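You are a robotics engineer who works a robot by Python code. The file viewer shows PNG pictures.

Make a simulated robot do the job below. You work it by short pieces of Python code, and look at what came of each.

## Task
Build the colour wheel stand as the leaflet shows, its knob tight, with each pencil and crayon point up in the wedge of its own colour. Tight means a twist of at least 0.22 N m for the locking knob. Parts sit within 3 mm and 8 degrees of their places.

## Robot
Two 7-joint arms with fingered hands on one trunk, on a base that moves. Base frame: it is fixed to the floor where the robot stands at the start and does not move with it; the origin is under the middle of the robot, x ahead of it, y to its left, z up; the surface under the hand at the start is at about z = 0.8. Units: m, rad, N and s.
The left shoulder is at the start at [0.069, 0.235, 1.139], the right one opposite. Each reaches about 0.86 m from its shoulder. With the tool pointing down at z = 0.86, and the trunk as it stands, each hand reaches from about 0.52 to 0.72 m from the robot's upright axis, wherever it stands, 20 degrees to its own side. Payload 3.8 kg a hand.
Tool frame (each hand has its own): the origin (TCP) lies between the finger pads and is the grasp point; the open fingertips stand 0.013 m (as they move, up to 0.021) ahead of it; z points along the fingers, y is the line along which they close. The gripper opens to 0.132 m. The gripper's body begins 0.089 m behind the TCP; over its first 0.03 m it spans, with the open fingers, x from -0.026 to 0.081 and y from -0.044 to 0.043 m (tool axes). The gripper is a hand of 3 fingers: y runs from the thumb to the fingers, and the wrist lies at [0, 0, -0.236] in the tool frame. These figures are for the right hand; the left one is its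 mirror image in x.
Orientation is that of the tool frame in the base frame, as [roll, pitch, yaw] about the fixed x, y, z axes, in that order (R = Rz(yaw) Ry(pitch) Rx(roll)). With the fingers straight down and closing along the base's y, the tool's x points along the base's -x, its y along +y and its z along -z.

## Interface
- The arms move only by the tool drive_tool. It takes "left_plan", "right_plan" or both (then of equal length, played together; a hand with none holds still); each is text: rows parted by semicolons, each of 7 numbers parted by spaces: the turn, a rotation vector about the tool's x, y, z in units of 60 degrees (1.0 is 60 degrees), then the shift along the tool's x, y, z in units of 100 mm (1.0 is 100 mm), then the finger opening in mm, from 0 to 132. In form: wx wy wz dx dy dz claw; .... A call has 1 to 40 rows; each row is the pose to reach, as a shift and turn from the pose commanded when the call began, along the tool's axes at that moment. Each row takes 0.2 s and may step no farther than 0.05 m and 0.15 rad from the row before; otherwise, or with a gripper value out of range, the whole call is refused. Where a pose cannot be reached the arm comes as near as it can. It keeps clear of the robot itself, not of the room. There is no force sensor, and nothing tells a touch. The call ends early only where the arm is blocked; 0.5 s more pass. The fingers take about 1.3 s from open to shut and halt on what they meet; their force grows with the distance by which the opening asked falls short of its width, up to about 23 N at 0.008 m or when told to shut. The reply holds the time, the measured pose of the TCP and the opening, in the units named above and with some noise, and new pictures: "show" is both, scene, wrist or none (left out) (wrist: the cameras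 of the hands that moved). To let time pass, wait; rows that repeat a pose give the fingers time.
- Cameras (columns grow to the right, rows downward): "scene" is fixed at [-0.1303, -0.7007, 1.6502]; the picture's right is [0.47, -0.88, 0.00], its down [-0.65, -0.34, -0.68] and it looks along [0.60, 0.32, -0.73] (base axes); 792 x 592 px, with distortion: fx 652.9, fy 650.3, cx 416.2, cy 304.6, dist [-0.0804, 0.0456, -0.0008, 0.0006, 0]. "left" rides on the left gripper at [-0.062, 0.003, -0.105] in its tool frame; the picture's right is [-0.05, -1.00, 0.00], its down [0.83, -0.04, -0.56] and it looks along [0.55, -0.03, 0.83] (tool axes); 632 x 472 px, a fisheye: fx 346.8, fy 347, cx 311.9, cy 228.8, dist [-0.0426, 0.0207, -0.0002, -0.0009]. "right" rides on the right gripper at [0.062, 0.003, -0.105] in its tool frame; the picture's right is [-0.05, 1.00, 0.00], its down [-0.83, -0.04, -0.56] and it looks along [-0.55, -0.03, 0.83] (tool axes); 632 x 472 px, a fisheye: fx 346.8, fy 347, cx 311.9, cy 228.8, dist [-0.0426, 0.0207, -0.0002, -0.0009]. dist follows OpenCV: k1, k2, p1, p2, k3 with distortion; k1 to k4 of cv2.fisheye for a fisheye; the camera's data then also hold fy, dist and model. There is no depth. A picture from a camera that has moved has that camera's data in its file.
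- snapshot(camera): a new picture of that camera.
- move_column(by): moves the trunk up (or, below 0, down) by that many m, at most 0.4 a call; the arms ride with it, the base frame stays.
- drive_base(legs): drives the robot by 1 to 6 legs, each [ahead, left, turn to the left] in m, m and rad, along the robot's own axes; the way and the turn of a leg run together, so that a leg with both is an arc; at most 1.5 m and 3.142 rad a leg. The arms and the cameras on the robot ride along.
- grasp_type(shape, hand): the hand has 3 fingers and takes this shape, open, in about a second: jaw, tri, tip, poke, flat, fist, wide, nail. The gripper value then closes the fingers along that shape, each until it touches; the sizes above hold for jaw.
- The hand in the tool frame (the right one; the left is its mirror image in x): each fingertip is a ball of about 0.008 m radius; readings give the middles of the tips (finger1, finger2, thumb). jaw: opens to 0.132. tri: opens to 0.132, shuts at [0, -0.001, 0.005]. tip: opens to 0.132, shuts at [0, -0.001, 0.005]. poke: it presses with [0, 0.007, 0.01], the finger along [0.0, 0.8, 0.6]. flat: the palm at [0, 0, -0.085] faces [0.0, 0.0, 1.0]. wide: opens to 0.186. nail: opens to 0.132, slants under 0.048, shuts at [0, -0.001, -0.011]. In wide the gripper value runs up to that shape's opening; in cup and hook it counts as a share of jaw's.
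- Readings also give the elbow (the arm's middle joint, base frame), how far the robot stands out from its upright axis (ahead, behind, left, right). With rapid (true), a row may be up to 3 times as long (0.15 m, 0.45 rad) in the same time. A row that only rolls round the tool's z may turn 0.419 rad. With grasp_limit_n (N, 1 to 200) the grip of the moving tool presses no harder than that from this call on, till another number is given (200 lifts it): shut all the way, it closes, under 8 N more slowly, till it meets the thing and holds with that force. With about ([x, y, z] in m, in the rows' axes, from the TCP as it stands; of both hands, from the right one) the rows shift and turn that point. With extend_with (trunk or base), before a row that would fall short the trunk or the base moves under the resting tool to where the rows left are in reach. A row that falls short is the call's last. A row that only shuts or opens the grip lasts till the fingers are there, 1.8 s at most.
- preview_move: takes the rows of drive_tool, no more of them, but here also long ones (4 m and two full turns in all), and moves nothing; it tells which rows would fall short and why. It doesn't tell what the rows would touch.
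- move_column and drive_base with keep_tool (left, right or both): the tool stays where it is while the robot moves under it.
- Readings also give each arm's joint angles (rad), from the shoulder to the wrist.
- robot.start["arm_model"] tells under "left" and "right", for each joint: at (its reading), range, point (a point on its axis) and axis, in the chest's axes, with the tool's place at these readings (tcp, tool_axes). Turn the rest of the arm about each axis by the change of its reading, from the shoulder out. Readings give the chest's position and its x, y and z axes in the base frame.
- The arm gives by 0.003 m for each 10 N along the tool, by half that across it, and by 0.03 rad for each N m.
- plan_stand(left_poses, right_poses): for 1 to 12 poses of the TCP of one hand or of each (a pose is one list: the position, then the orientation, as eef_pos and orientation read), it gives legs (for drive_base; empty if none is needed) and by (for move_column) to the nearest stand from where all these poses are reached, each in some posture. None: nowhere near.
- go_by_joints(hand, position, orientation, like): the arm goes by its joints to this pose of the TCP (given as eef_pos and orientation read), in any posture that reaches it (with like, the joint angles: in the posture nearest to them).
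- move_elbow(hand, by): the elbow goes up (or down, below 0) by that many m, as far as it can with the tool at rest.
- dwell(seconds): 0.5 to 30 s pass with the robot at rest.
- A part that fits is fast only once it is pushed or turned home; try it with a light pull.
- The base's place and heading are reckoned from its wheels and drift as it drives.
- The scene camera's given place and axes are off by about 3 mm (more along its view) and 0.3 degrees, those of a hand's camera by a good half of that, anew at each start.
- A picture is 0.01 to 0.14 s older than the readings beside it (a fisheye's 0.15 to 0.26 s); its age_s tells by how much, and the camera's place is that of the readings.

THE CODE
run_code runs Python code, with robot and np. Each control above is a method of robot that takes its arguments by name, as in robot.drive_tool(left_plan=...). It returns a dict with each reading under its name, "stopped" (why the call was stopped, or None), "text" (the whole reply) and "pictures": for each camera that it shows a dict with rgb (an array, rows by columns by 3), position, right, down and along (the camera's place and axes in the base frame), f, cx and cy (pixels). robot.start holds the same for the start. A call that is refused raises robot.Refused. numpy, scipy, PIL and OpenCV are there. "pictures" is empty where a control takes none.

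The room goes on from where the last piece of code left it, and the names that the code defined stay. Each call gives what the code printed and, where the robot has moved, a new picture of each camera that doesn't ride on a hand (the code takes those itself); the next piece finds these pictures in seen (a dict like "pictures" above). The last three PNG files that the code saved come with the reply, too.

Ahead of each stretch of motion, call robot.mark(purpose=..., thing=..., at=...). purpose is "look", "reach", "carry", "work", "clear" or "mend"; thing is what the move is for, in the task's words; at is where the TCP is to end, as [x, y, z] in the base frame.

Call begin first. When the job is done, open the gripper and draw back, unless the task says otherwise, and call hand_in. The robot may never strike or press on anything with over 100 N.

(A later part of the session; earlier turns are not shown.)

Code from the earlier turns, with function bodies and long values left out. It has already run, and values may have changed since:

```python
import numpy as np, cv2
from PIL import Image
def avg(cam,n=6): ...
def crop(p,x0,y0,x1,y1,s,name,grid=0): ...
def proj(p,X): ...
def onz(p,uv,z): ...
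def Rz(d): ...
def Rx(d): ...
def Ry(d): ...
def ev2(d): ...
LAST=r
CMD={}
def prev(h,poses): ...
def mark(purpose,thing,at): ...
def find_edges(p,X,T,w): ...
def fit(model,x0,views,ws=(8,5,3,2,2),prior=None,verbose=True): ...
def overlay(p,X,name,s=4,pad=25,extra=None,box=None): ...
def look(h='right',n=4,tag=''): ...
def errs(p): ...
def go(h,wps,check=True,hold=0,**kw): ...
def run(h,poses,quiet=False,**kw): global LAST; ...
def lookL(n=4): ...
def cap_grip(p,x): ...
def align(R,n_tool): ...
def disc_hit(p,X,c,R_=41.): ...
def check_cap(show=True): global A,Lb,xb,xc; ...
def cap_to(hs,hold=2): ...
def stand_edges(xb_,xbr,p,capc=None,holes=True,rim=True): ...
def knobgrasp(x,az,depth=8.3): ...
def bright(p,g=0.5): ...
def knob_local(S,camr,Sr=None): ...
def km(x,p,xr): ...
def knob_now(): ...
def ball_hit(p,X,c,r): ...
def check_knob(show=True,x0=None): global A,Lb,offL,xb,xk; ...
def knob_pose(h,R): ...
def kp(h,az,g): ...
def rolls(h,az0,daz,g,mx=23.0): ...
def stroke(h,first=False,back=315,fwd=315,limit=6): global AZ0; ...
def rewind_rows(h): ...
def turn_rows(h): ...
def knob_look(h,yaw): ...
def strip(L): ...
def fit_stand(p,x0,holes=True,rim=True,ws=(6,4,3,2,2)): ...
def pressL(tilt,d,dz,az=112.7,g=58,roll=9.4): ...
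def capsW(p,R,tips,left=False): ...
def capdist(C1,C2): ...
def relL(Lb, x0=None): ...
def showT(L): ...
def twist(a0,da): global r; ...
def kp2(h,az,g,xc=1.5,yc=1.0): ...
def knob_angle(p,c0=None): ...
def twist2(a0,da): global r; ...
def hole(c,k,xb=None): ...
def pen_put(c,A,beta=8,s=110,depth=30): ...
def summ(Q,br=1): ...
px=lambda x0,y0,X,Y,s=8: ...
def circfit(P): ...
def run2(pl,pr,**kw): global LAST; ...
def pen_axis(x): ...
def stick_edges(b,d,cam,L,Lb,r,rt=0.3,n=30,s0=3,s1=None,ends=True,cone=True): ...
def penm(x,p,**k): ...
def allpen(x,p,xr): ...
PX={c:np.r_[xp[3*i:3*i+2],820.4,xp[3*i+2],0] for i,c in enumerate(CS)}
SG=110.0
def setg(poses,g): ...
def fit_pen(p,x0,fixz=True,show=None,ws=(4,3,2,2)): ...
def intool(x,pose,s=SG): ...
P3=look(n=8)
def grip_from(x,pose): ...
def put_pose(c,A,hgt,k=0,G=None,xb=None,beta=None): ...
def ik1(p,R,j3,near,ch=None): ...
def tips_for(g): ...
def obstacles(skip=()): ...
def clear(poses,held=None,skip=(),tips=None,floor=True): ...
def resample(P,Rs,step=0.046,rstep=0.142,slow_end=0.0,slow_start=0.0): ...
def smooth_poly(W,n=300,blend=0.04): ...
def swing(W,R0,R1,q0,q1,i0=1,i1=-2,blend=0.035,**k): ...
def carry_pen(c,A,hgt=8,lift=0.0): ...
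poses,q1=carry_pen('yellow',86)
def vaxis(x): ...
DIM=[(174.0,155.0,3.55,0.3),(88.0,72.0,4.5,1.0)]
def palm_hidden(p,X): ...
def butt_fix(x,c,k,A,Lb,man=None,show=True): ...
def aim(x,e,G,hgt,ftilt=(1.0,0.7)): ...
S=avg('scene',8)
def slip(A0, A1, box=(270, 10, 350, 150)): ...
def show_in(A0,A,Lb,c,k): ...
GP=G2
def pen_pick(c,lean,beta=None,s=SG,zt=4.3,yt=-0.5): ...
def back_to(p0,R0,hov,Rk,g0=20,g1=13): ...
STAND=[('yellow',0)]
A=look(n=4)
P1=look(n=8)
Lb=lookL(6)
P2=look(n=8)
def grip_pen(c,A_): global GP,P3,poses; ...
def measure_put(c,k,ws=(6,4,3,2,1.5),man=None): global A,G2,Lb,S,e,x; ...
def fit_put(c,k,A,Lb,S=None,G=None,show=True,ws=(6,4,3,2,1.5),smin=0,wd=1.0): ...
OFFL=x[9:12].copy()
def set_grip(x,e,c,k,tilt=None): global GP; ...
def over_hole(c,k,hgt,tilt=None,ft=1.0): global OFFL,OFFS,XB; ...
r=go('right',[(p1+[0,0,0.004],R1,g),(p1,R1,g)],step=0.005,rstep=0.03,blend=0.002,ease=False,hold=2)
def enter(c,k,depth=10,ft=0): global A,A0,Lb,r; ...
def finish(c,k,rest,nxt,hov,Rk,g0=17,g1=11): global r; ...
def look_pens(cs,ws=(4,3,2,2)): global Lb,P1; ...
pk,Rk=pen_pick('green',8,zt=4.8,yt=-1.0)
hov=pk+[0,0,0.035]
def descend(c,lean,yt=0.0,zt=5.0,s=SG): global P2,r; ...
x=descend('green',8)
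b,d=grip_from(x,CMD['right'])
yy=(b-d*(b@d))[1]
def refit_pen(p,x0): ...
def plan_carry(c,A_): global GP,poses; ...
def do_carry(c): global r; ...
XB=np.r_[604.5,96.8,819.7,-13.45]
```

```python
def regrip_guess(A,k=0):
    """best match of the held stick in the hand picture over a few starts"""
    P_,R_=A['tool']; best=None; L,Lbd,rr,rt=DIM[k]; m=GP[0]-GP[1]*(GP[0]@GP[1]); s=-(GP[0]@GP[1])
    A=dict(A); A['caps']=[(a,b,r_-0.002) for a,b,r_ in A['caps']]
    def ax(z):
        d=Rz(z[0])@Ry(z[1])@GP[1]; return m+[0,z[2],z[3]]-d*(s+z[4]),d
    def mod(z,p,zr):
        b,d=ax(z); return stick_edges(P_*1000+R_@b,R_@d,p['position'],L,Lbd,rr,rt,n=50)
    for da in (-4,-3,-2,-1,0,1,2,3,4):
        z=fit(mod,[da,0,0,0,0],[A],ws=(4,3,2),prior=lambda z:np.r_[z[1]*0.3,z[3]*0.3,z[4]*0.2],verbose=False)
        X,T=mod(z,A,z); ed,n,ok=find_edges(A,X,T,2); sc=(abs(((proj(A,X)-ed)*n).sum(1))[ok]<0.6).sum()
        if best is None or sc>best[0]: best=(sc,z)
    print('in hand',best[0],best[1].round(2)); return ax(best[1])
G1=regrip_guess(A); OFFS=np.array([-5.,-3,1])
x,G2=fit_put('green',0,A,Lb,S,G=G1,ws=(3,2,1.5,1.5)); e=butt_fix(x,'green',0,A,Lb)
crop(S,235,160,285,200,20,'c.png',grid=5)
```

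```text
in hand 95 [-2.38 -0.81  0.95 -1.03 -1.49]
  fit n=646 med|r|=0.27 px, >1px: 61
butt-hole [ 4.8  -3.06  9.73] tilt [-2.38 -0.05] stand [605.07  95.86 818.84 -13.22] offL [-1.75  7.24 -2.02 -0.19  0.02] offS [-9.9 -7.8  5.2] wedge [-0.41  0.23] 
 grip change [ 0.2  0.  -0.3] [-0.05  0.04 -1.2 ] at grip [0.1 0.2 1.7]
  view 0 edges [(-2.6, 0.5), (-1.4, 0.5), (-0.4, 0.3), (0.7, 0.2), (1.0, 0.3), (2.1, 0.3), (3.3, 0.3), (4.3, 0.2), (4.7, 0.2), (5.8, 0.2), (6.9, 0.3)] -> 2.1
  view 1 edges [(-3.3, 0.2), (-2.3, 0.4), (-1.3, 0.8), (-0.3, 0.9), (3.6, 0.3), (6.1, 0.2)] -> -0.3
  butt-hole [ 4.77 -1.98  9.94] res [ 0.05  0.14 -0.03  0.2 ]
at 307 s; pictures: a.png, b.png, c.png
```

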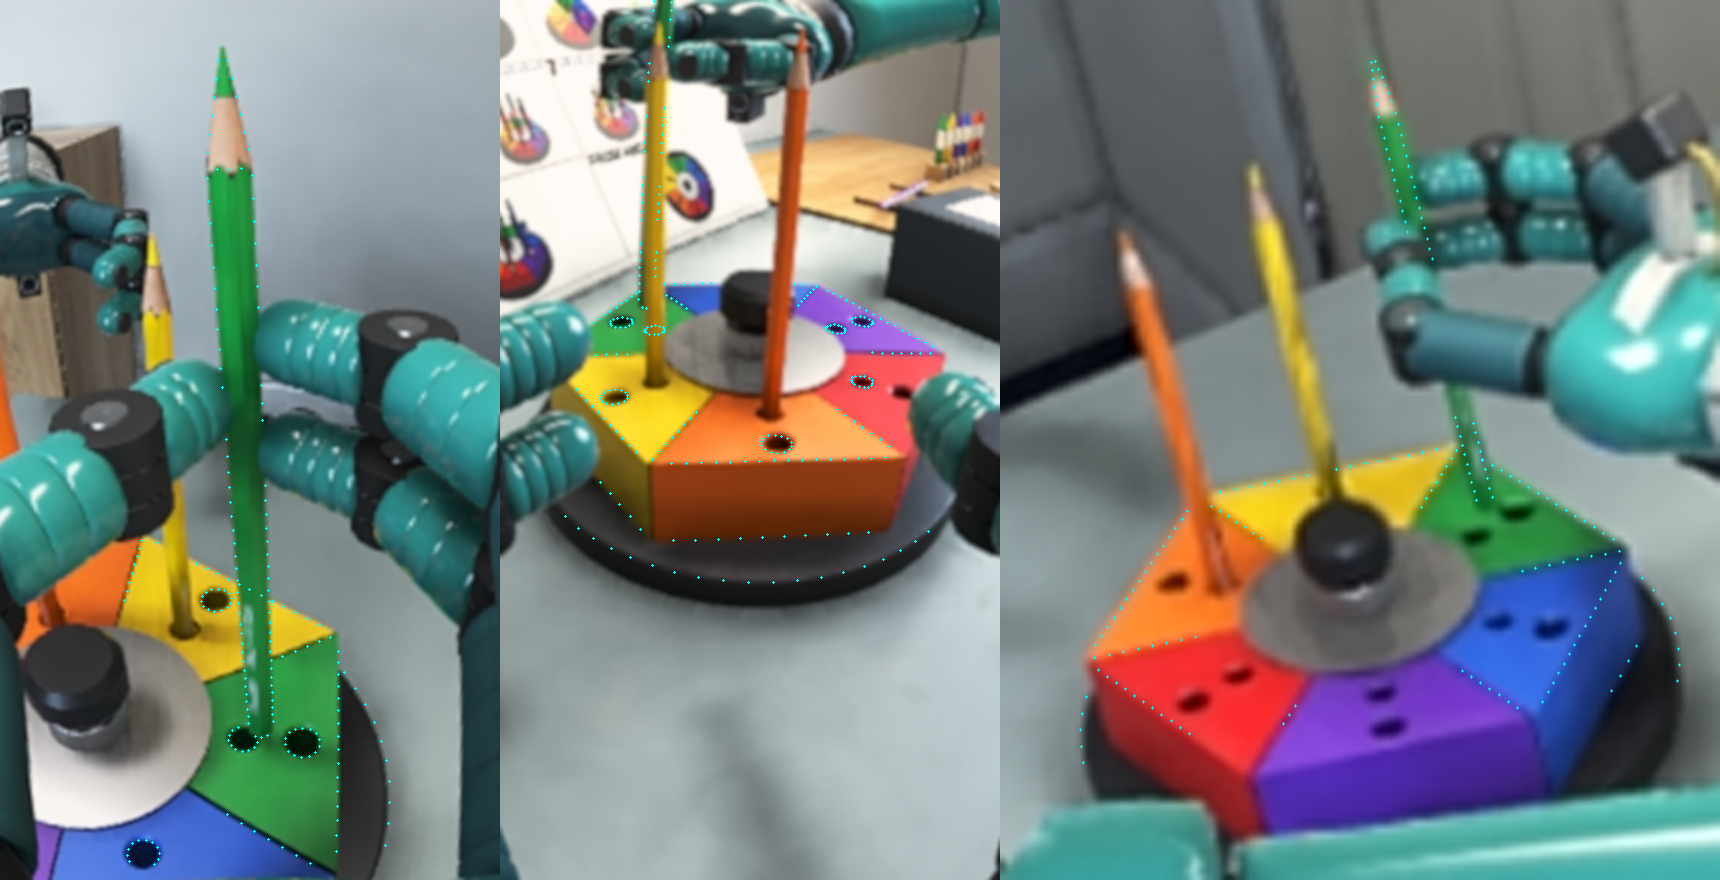

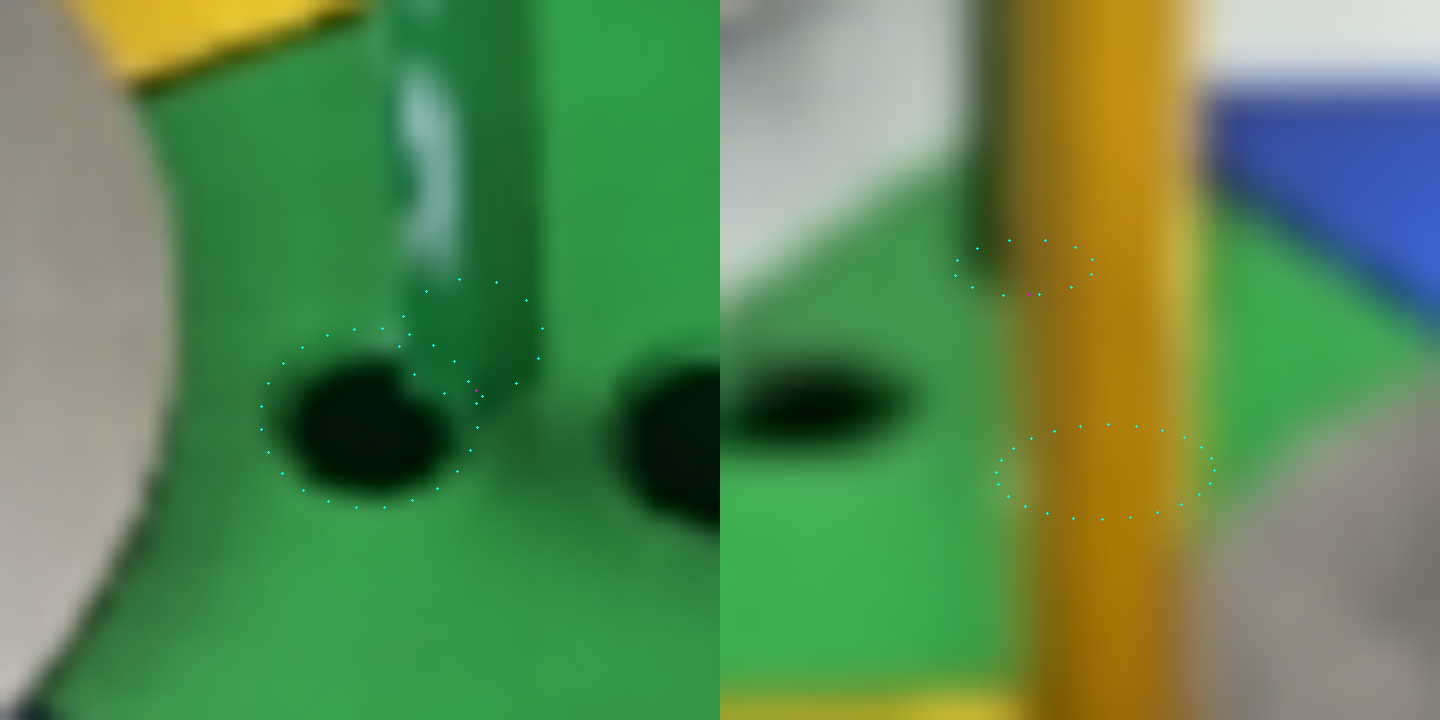

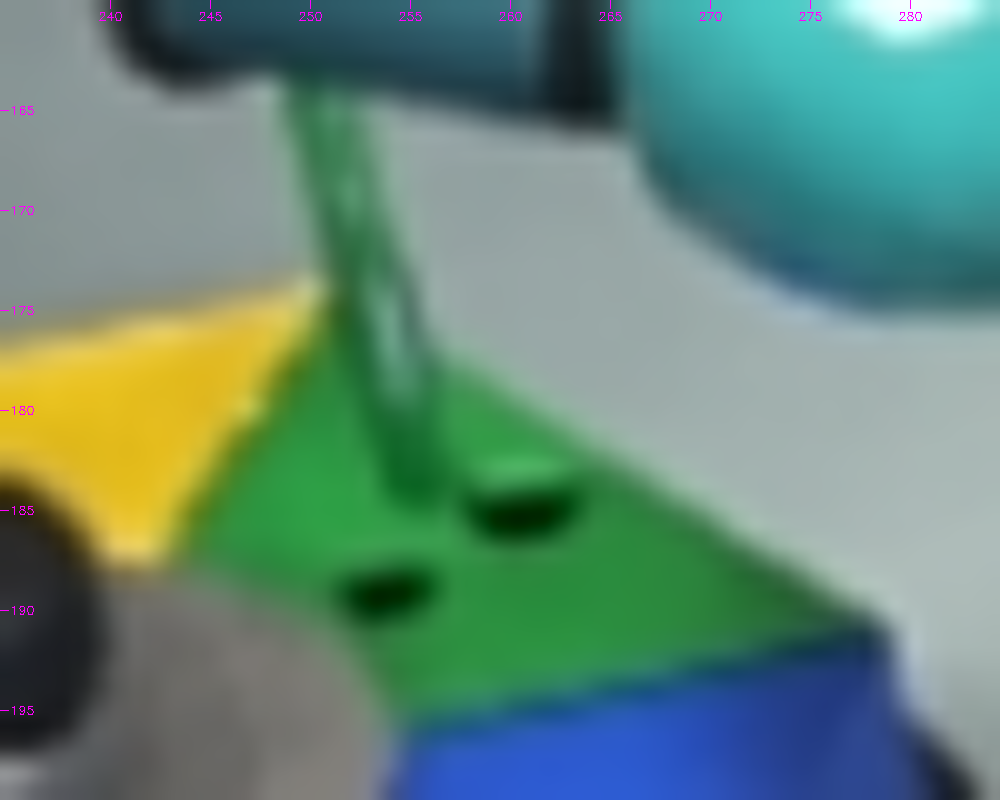

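```python
def _occ(p,X,marg=0.002):
    if 'caps' not in p: return np.zeros(len(X),bool)
    o=p['position']; d=X-o; L=np.linalg.norm(d,axis=1); d=d/L[:,None]; oc=np.zeros(len(X),bool)
    for a,b,r in p['caps']:
        n=int(np.clip(np.linalg.norm(b-a)/max(r*0.8,0.002),2,60))+1; C=a+(b-a)*np.linspace(0,1,n)[:,None]-o
        s=np.clip(d@C.T,0,L[:,None]); D2=s*s-2*s*(d@C.T)+(C*C).sum(1)[None]; oc|=(D2<(r+marg)**2).any(1)
    return oc
x,G2=fit_put('green',0,A,Lb,S,G=G2,ws=(2,1.5,1.5),show=False); e=butt_fix(x,'green',0,A,Lb,man=(0.2,-0.3))
def centre(c,k,hgt=3.0,tilt=None):
    global r
    p1,R1,g=over_hole(c,k,hgt,tilt); print(clear([(p1,R1,0),(p1-[0,0,0.037],R1,18)]))
    mark('carry',c+(' pencil',' crayon')[k],p1)
    r=go('right',[(p1+[0,0,0.003],R1,g),(p1,R1,g)],step=0.005,rstep=0.03,blend=0.002,ease=False,hold=2)
    measure_put(c,k,ws=(3,2,1.5,1.5))
centre('green',0)
crop(S,235,160,285,200,14,'c.png',grid=5)
```

```text
fit n=598 med|r|=0.26 px, >1px: 48
butt-hole [ 4.75 -3.32 10.23] tilt [-2.35  0.27] stand [605.    95.99 818.67 -13.23] offL [-1.61  7.13 -1.83 -0.2   0.08] offS [-10.4  -8.6   6. ] wedge [-0.32  0.2 ] 
 grip change [ 0.3  0.  -0.2] [ 0.01 -0.01  0.33] at grip [0.1 0.2 2.2]
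  view 0 edges [(-2.6, 0.5), (-1.5, 0.5), (-0.4, 0.4), (0.9, 0.3), (2.0, 0.3), (3.2, 0.3), (4.2, 0.2), (4.6, 0.2), (5.7, 0.2)] -> 0.2
  view 1 edges [(-2.9, 0.4), (-1.9, 0.8), (-1.0, 1.0), (1.1, 0.2), (1.7, 0.2), (2.0, 0.3), (3.0, 0.3)] -> -0.3
  butt-hole [ 4.75 -3.1  10.04] res [ 0.01  0.03 -0.01  0.04]
{'yellow0': (29, 1, 6), 'knob': (31, 1, 7)}
right t=307.6 pos [0.6505 0.0827 0.9662] err mm [-1.  -0.   0.2] rot err deg [ 0.03 -0.21 -0.1 ] w 0.005 q [ 1.28  1.13 -1.16  1.64  0.16  0.52  2.69] elbow [ 0.43 -0.37  1.06] chest z 1.1253
read-cmd [-1.  -0.   0.2] given-cmd [-0.8 -0.8 -0.4] rot [ 0.2  -0.16 -0.1 ] [[0.0119, 0.0089, 0.0054], [-0.0113, 0.0092, 0.0048], [-0.0003, -0.0112, 0.0036]]
  fit n=586 med|r|=0.23 px, >1px: 66
butt-hole [0.41 2.52 3.18] tilt [-0.12 -1.03] stand [604.98  96.46 818.67 -13.18] offL [-1.54  6.78 -1.6  -0.22  0.04] offS [-11.3  -9.9   6.9] wedge [-0.36  0.1 ] 
 grip change [ 0.3 -0.1  2.9] [-0.05  0.03 -1.03] at grip [0.2 0.2 3.4]
  view 0 edges [(-3.5, 0.5), (-2.3, 0.2), (2.4, 0.2), (3.8, 0.2), (5.9, 0.4), (6.9, 0.8)] -> 5.9
  view 1 edges [(-2.2, 0.1), (-1.2, 0.1), (-0.2, 0.1), (0.0, 0.1), (2.7, 0.2), (3.7, 0.1), (4.1, 0.1), (4.6, 0.1), (4.9, 0.1)] -> 2.7
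  butt-hole [0.37 3.92 6.59] res [ 0.07  0.19 -0.04  0.28]
at 308 s; pictures: scene, a.png, b.png, c.png
```

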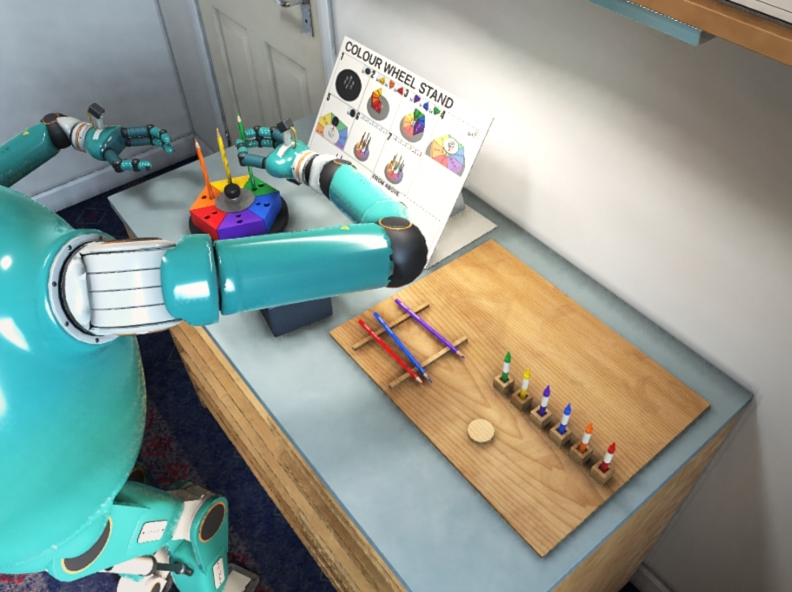

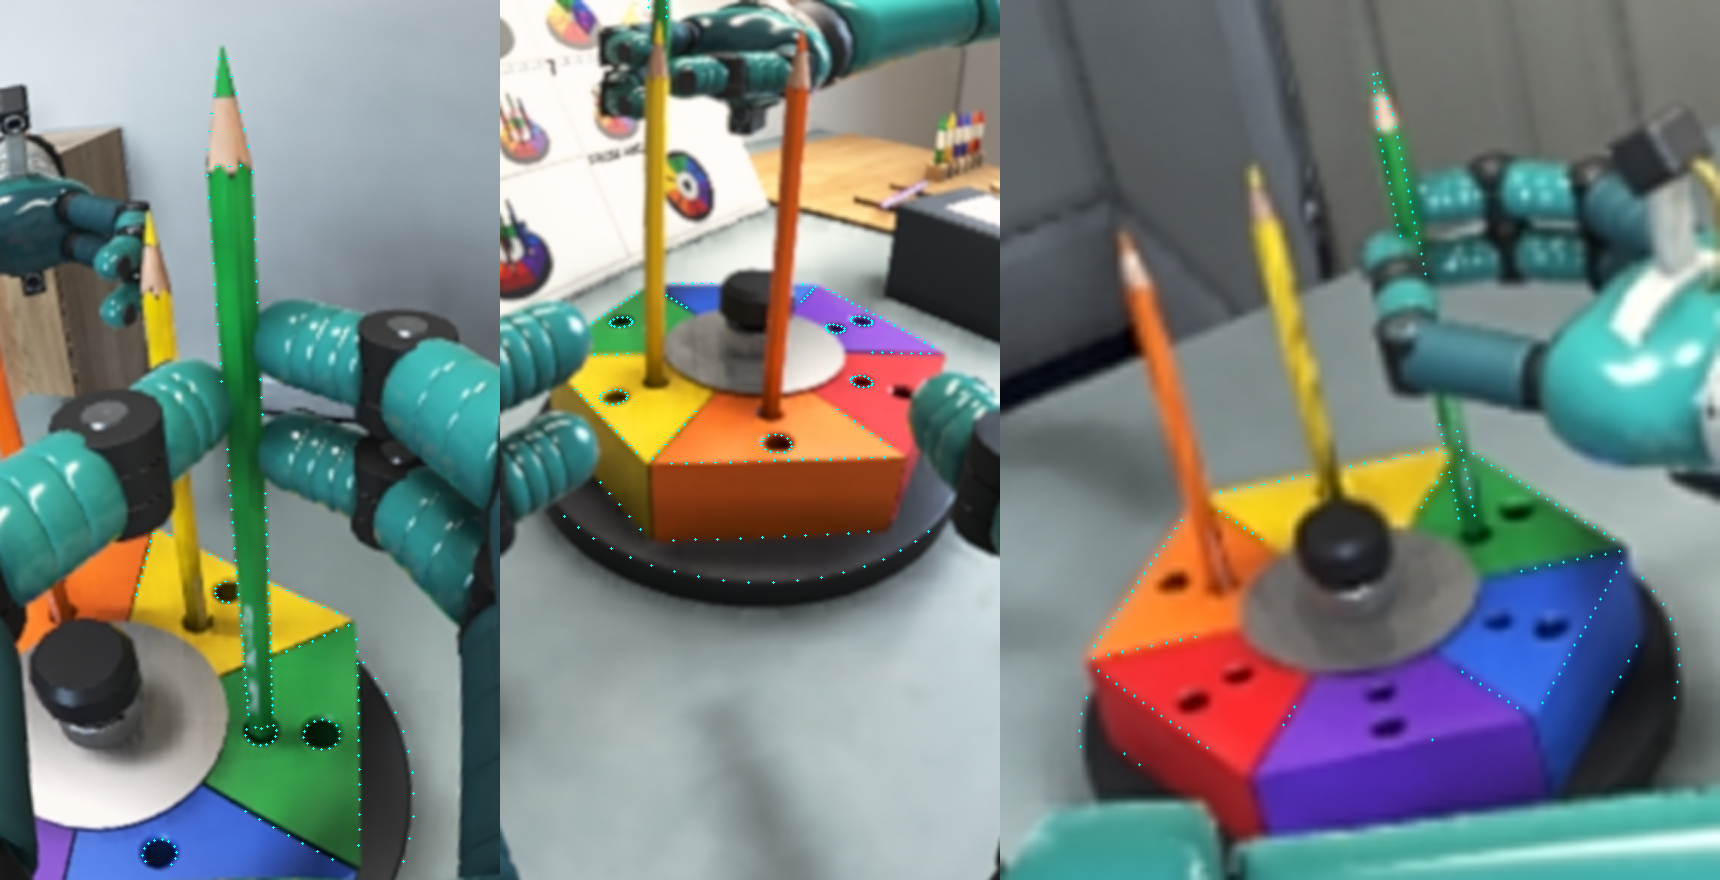

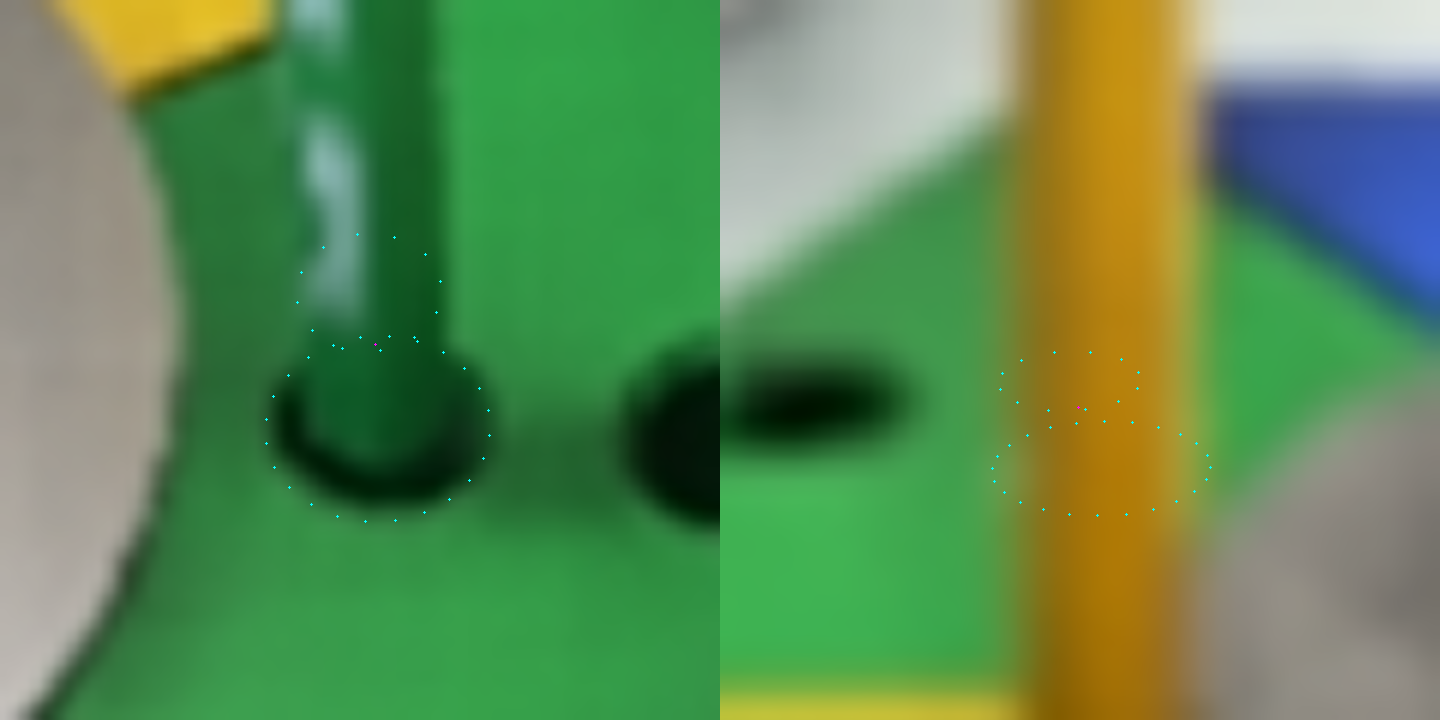

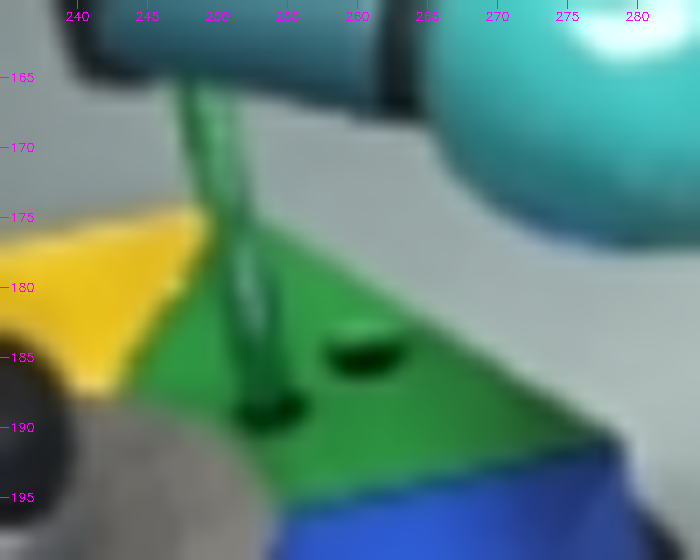

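```python
P_,R_,_=CMD['right']; print((P_*1000+R_@GP[0]-hole('green',0,x[5:9])-np.r_[x[17:19],0]).round(2))
x[3:5]=0; e=np.array([0.15,-0.55,2.8]); enter('green',0)
```

```text
[ 0.05 -0.4   3.01]
right t=309.3 pos [0.6516 0.0837 0.9521] err mm [ 0.3  0.4 -1.1] rot err deg [-0.12  0.24 -0.17] w 0.0037 q [ 1.27  1.11 -1.16  1.62  0.16  0.53  2.67] elbow [ 0.42 -0.36  1.05] chest z 1.1253
[[0.0122, 0.0075, 0.0038], [-0.012, 0.0079, 0.0045], [0.0003, -0.0085, 0.0022]]
at 309 s; pictures: scene, c.png
```

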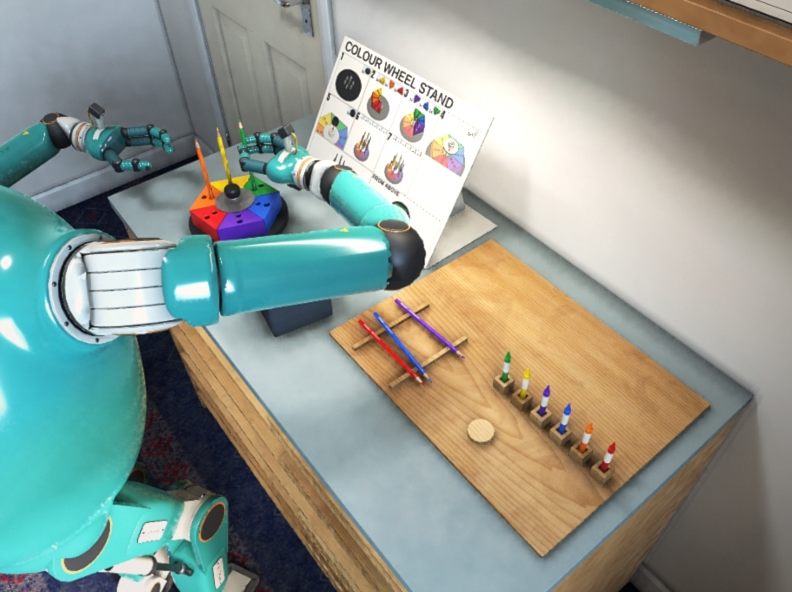

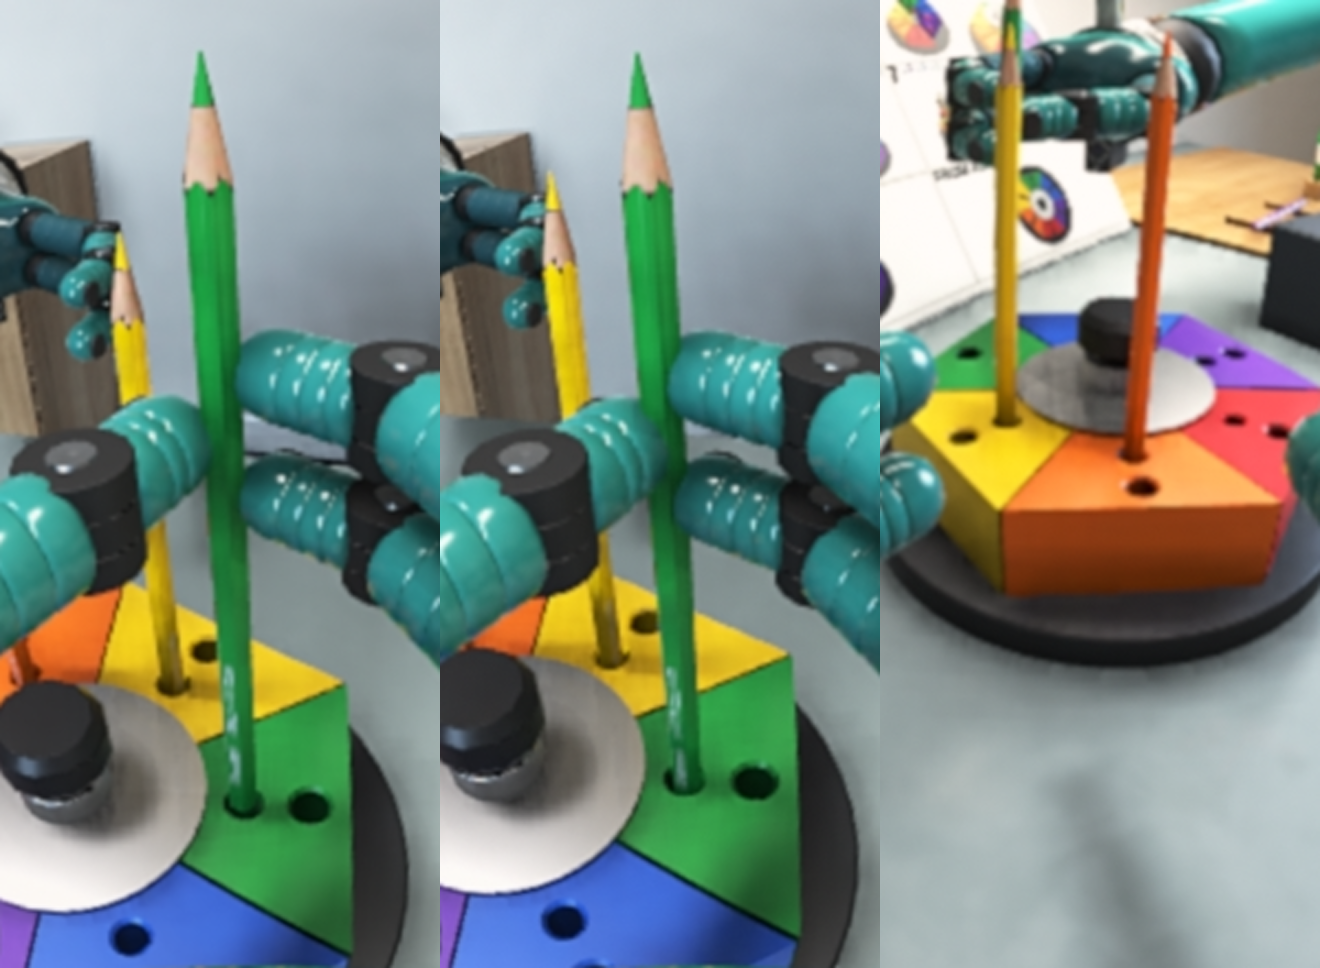

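```python
pk,Rk=pen_pick('red',6,zt=5,yt=-3.7); hov=pk+[0,0,0.035]
finish('green',0,24.0,'red pencil',hov,Rk)
look_pens(['red','blue','purple'])
for c in ('red','blue'): PX[c]=refit_pen(P1,PX[c])
b,d=pen_axis(PX['red']); b2,d2=pen_axis(PX['blue']); m=b+d*SG; print('gap',np.linalg.norm(np.cross(m-b2,d2)))
```

```text
{'yellow0': (38, 0, 6), 'knob': (34, 0, 6), 'board': (34, 28, 0)} {'board': (34, 24, 0)}
35 rows: every row is in reach
right t=318.0 pos [ 0.4236 -0.3678  0.8611] err mm [-0.   1.4  1.1] rot err deg [ 0.19  0.12 -0.21] w 0.0101 q [ 0.8   2.3  -1.09  2.34 -1.43  0.67  0.96] elbow [ 0.2  -0.44  1.31] chest z 1.1259
read-cmd [-0.   1.4  1.1] given-cmd [-0.6  2.5  0.7] rot [ 0.22  0.01 -0.15]
  fit n=74 med|r|=0.58 px, >1px: 25
red [-0.66 -0.76 -0.07  0.16  0.  ] at x=0: s=107.8 y=-0.03 z=39.89  yaw -0.16 pitch 1.98
  fit n=62 med|r|=0.38 px, >1px: 6
blue [-0.94 -1.01  0.02  0.2   0.  ] at x=0: s=105.4 y=-19.71 z=41.90  yaw 5.60 pitch 2.58
  fit n=47 med|r|=0.24 px, >1px: 4
purple [ 0.59 -2.12 -0.03 -0.12 -0.  ] at x=0: s=106.9 y=-82.62 z=48.69  yaw -2.45 pitch 1.73
gap 19.4591852397899
at 318 s; pictures: scene, a.png
```

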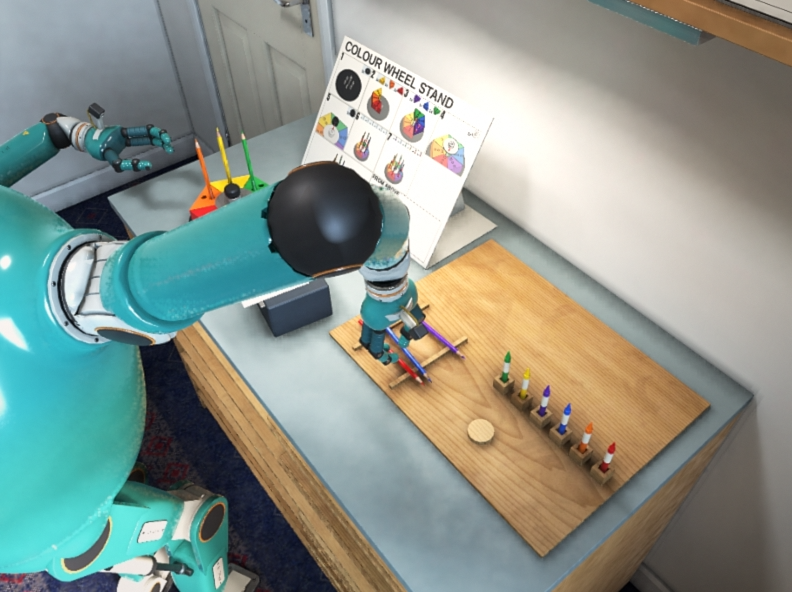

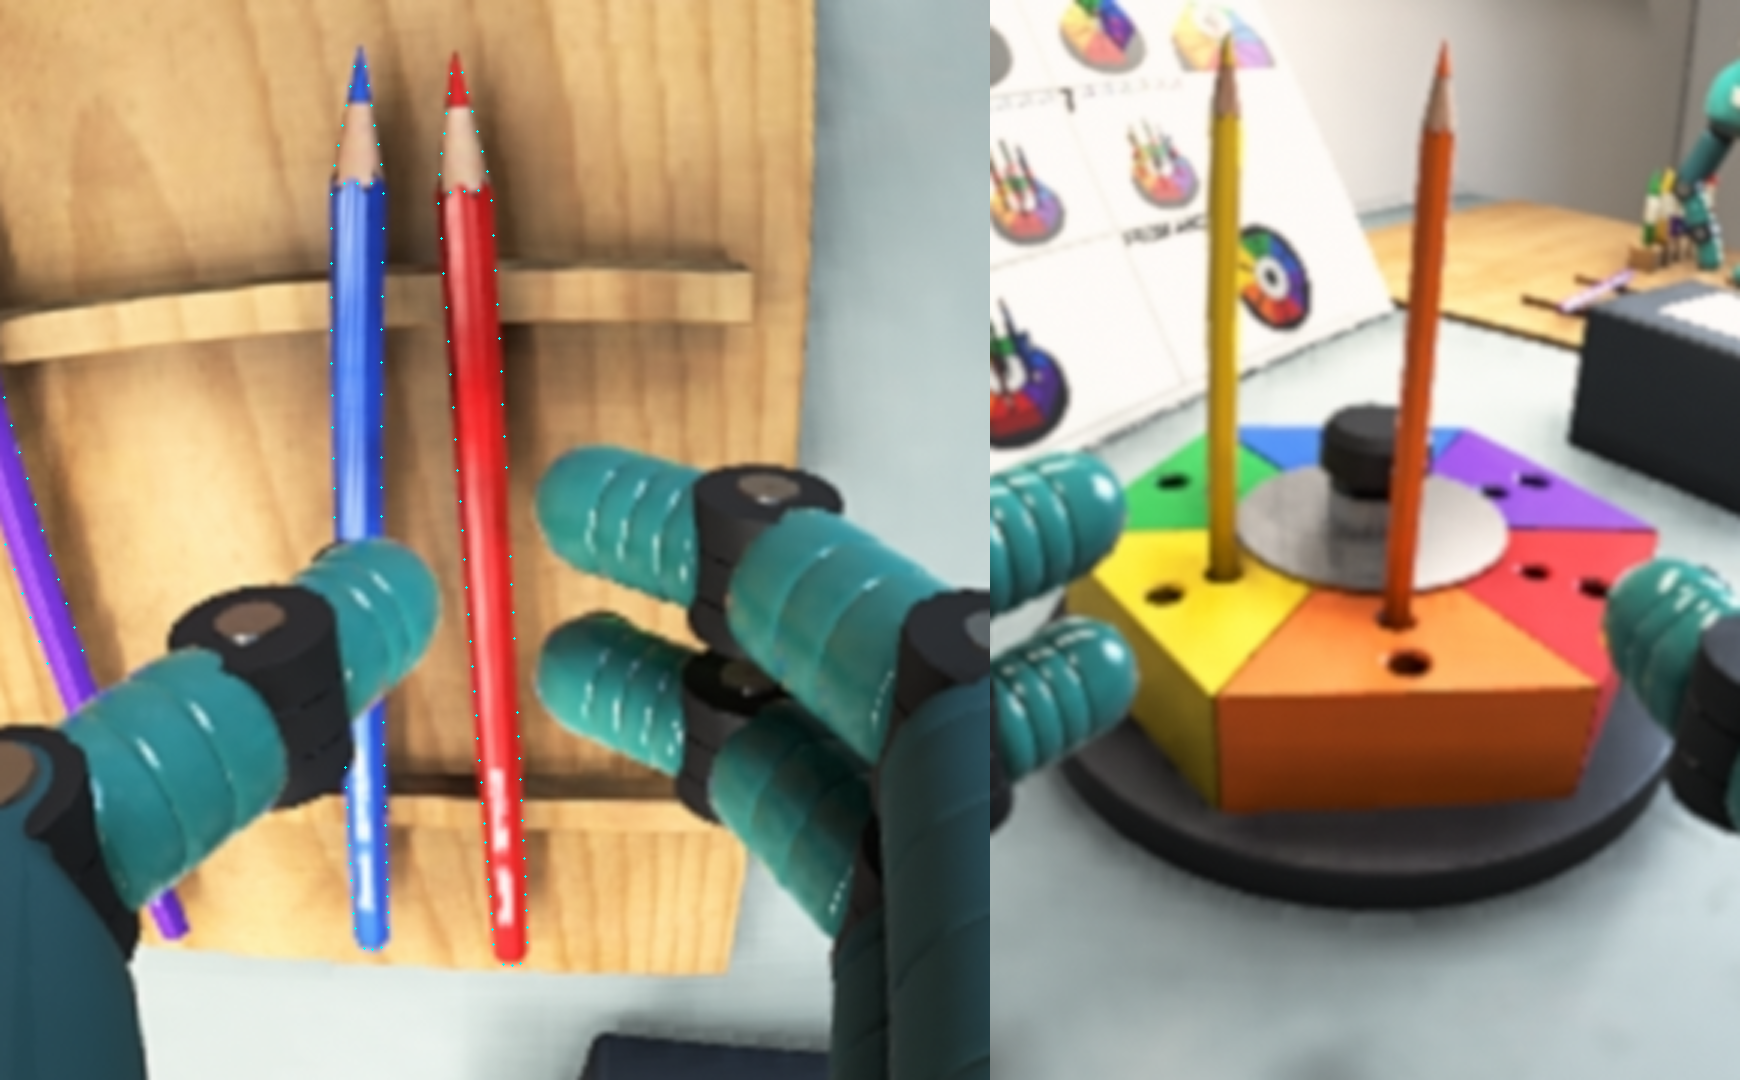

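```python
pa,Rk=pen_pick('red',6,zt=5,yt=-3.9); pk,_=pen_pick('red',6,zt=5,yt=0.3)
mark('reach','red pencil',pk)
rows=[(pa+[0,0,z/1000],Rk,11) for z in (30,22,14,9,6,5,5)]+[((pa+pk)/2+[0,0,0.004],Rk,20),(pk+[0,0,0.003],Rk,20),(pk+[0,0,0.002],Rk,20),(pk+[0,0,0.0005],Rk,12),(pk,Rk,12),(pk,Rk,12)]
r=run('right',rows); print(r['right_fingertips'])
P2=look(n=8); print(errs(P2))
x=refit_pen(P2,PX['red']); print(x-PX['red'],intool(x,CMD['right'])); PX['red']=x
overlay(P2,np.vstack([penm(PX[c],P2)[0] for c in ('blue','red')]),'b.png',3,box=(130,0,440,400))
b,d=grip_from(x,CMD['right']); yy=(b-d*(b@d))[1]
def grip_pen(c,A_):
    global GP,poses,P3
    pk,Rk,_=CMD['right']; mark('reach',c+' pencil',pk)
    r=run('right',[(pk,Rk,2.0)],grasp_limit_n=6); print(r['right_fingertips'])
    P3=look(n=8); x=refit_pen(P3,PX[c]); print(intool(x,CMD['right']))
    b,d=grip_from(x,CMD['right']); m=b-d*(b@d); s=-(b@d); d=Ry(1.3)@np.r_[np.sqrt(1-d[2]**2-0.008**2),0.008,d[2]]; GP=(m+[0,0,-1.5]-d*(s-2.5),d)
    overlay(P3,penm(x,P3)[0],'c.png',2,box=(190,0,440,400))
    poses,q1=carry_pen(c,A_,hgt=7,lift=1); print(len(poses),q1.round(2),clear(poses[3:],held=GP+(0.172,)))
    pe,Re=put_pose(c,A_,-35); print('at the bottom',clear([(pe,Re,18)]))
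    return prev('right',poses)
if abs(yy)<3: grip_pen('red',90)
```

```text
right t=320.9 pos [ 0.4273 -0.3705  0.8256] err mm [0.4 1.1 0.3] rot err deg [0.21 0.17 0.15] w 0.0126 q [ 0.74  2.2  -1.11  2.3  -1.57  0.63  1.05] elbow [ 0.22 -0.45  1.28] chest z 1.1259
[[0.012, 0.0147, 0.0047], [-0.0123, 0.0135, 0.0058], [0.0, -0.0149, 0.0038]]
read-cmd [0.4 1.1 0.3] given-cmd [-1.2  0.6 -1.3] rot [0.19 0.11 0.11]
[ 0.6406  0.6195  0.0054 -0.375   0.0102] at x=0: s=110.8 y=0.67 z=4.94  yaw 0.37 pitch 2.05
right t=321.8 pos [ 0.4275 -0.3705  0.8253] err mm [ 0.6  1.1 -0. ] rot err deg [0.15 0.01 0.25] w 0.0055 q [ 0.74  2.2  -1.11  2.3  -1.57  0.63  1.05] elbow [ 0.22 -0.45  1.28] chest z 1.1259
[[0.0119, 0.0097, 0.0047], [-0.0119, 0.0102, 0.0045], [-0.0001, -0.0108, 0.0038]]
at x=0: s=110.7 y=-0.15 z=5.08  yaw 0.40 pitch 2.04
31 [ 1.38  1.51 -1.3   1.97  0.3   0.67  2.64] {'orange0': (29, 26, 0), 'knob': (28, 26, 13), 'stand': (7, 27, 13)}
at the bottom {'orange0': (25, 0, 0), 'knob': (15, 0, 4), 'printer': (21, 0, 12)}
31 rows: every row is in reach
at 322 s; pictures: scene, b.png, c.png
```

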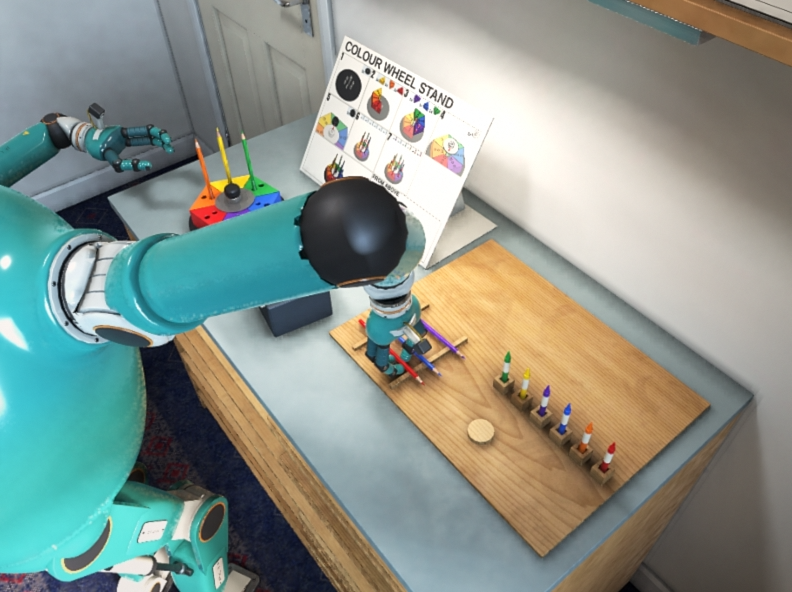

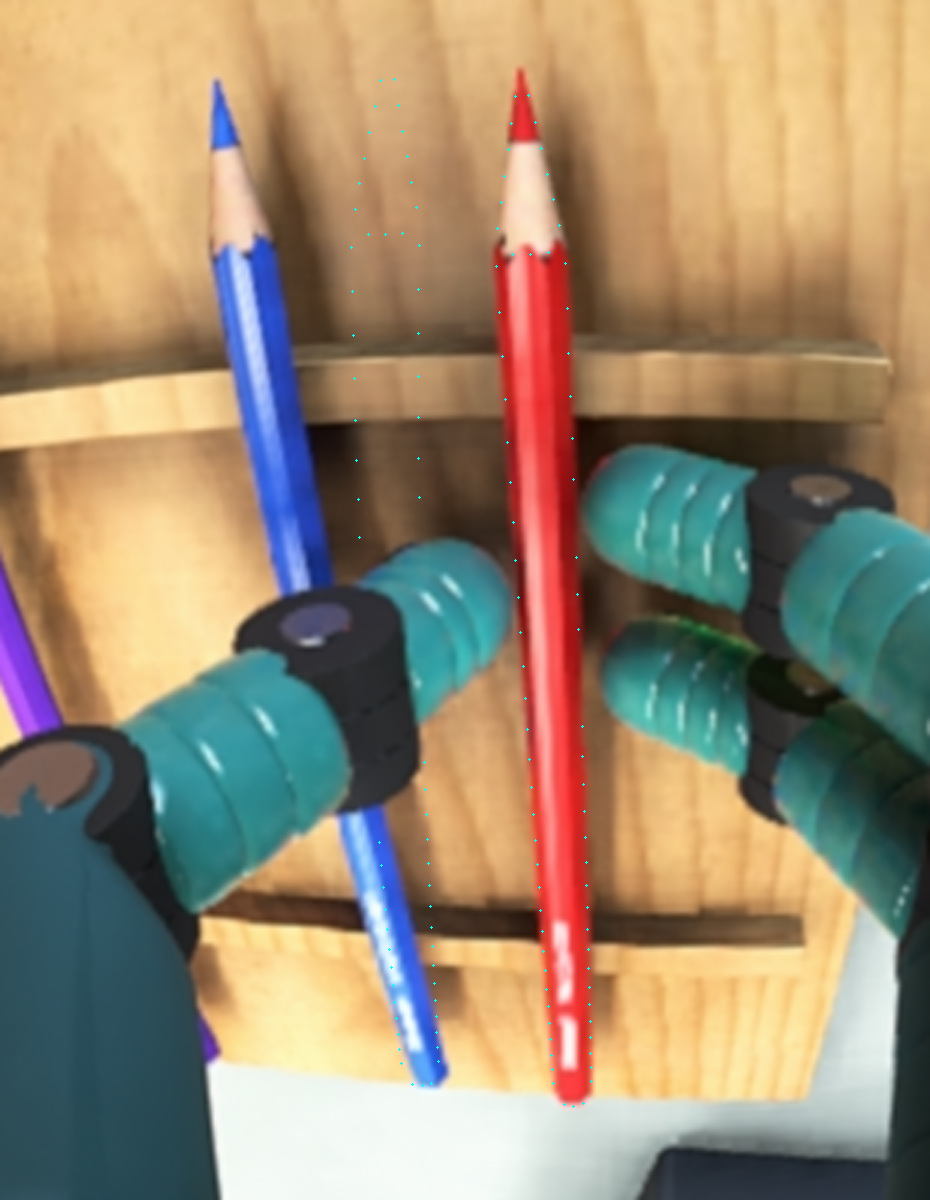

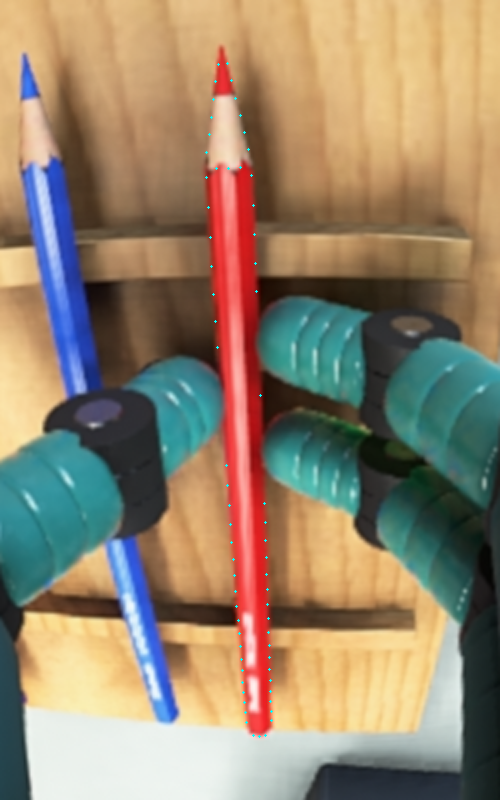

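```python
def measure_put(c,k,ws=(3,2,1.5,1.5),man=None,guess=False):
    global A,Lb,S,x,G2,e,XB,OFFL
    A=look(n=8); Lb=lookL(8); S=avg('scene',8); print(errs(A),LAST['right_fingertips'])
    G=GP
    if guess:
        G=regrip_guess(A,k); x,_=fit_put(c,k,A,Lb,None,G=G,ws=(6,4,3),show=False); XB=x[5:9].copy(); OFFL=x[9:12].copy()
    x,G2=fit_put(c,k,A,Lb,S,G=G,ws=ws)
    e=butt_fix(x,c,k,A,Lb,man)
    P_,R_,_=CMD['right']; print('by the earlier grip',(P_*1000+R_@GP[0]-hole(c,k,x[5:9])-np.r_[x[17:19],0]).round(2))
def do_carry(c):
    global r
    mark('carry',c+' pencil',poses[-1][0]); r=run('right',poses+[poses[-1]]*2); measure_put(c,0,guess=True)
b,t=onz(P2,[px(130,0,*q,3) for q in ((430,1085),(216,80))],0.8204)*1000; d=t-b; PX['blue']=fit_pen(P2,np.r_[t[:2]-174*d[:2]/np.linalg.norm(d),820.4,np.degrees(np.arctan2(d[1],d[0])),0]); print(PX['blue'])
do_carry('red')
```

```text
fit n=60 med|r|=0.18 px, >1px: 8
[ 495.2759 -283.8582  820.388  -111.7719   -0.0054]
right t=328.5 pos [0.556  0.1038 0.9691] err mm [-1.8 -0.2 -1.3] rot err deg [ 0.34  0.07 -0.01] w 0.0 q [ 1.3   1.2  -1.24  1.9   0.21  0.46  2.6 ] elbow [ 0.42 -0.38  1.07] chest z 1.126
read-cmd [-1.8 -0.2 -1.3] given-cmd [-2.2 -0.2 -1.3] rot [ 0.19  0.14 -0.02] [[0.0113, 0.0048, 0.0055], [-0.0114, 0.0042, 0.0048], [0.0002, -0.0036, 0.0026]]
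in hand 16 [ 0.28 -1.56  0.71 -0.7   1.02]
  fit n=360 med|r|=0.38 px, >1px: 74
butt-hole [-0.37 -2.46  1.84] tilt [0.48 5.24] stand [605.48  96.51 819.59 -13.12] offL [-2.14  6.68 -2.71 -0.13  0.02] offS [-11.3  -9.9   6.9] wedge [0.03 0.47] 
 grip change [-3.2 -0.1  1.9] [-0.01  0.2   3.67] at grip [-0.4  0.9 11.9]
  fit n=453 med|r|=0.34 px, >1px: 80
butt-hole [-0.49 -4.61  5.5 ] tilt [0.33 1.8 ] stand [605.53  96.84 819.16 -13.  ] offL [-2.21  6.5  -2.21 -0.1  -0.08] offS [-11.4  -9.9   6.1] wedge [0.02 0.46] 
 grip change [-0.1 -0.1 -0.2] [0.01 0.05 0.23] at grip [0.1 0.5 3.1]
  view 0 edges [(-0.1, 6.0), (1.1, 5.5), (2.2, 2.3)] -> 1.1
  view 1 edges [(6.3, 5.2)] -> 6.3
  butt-hole [-0.46 -6.84 10.58] res [-0.    0.05  0.    0.07]
by the earlier grip [-0.53 -0.69  6.51]
at 329 s; pictures: scene, a.png, b.png
```

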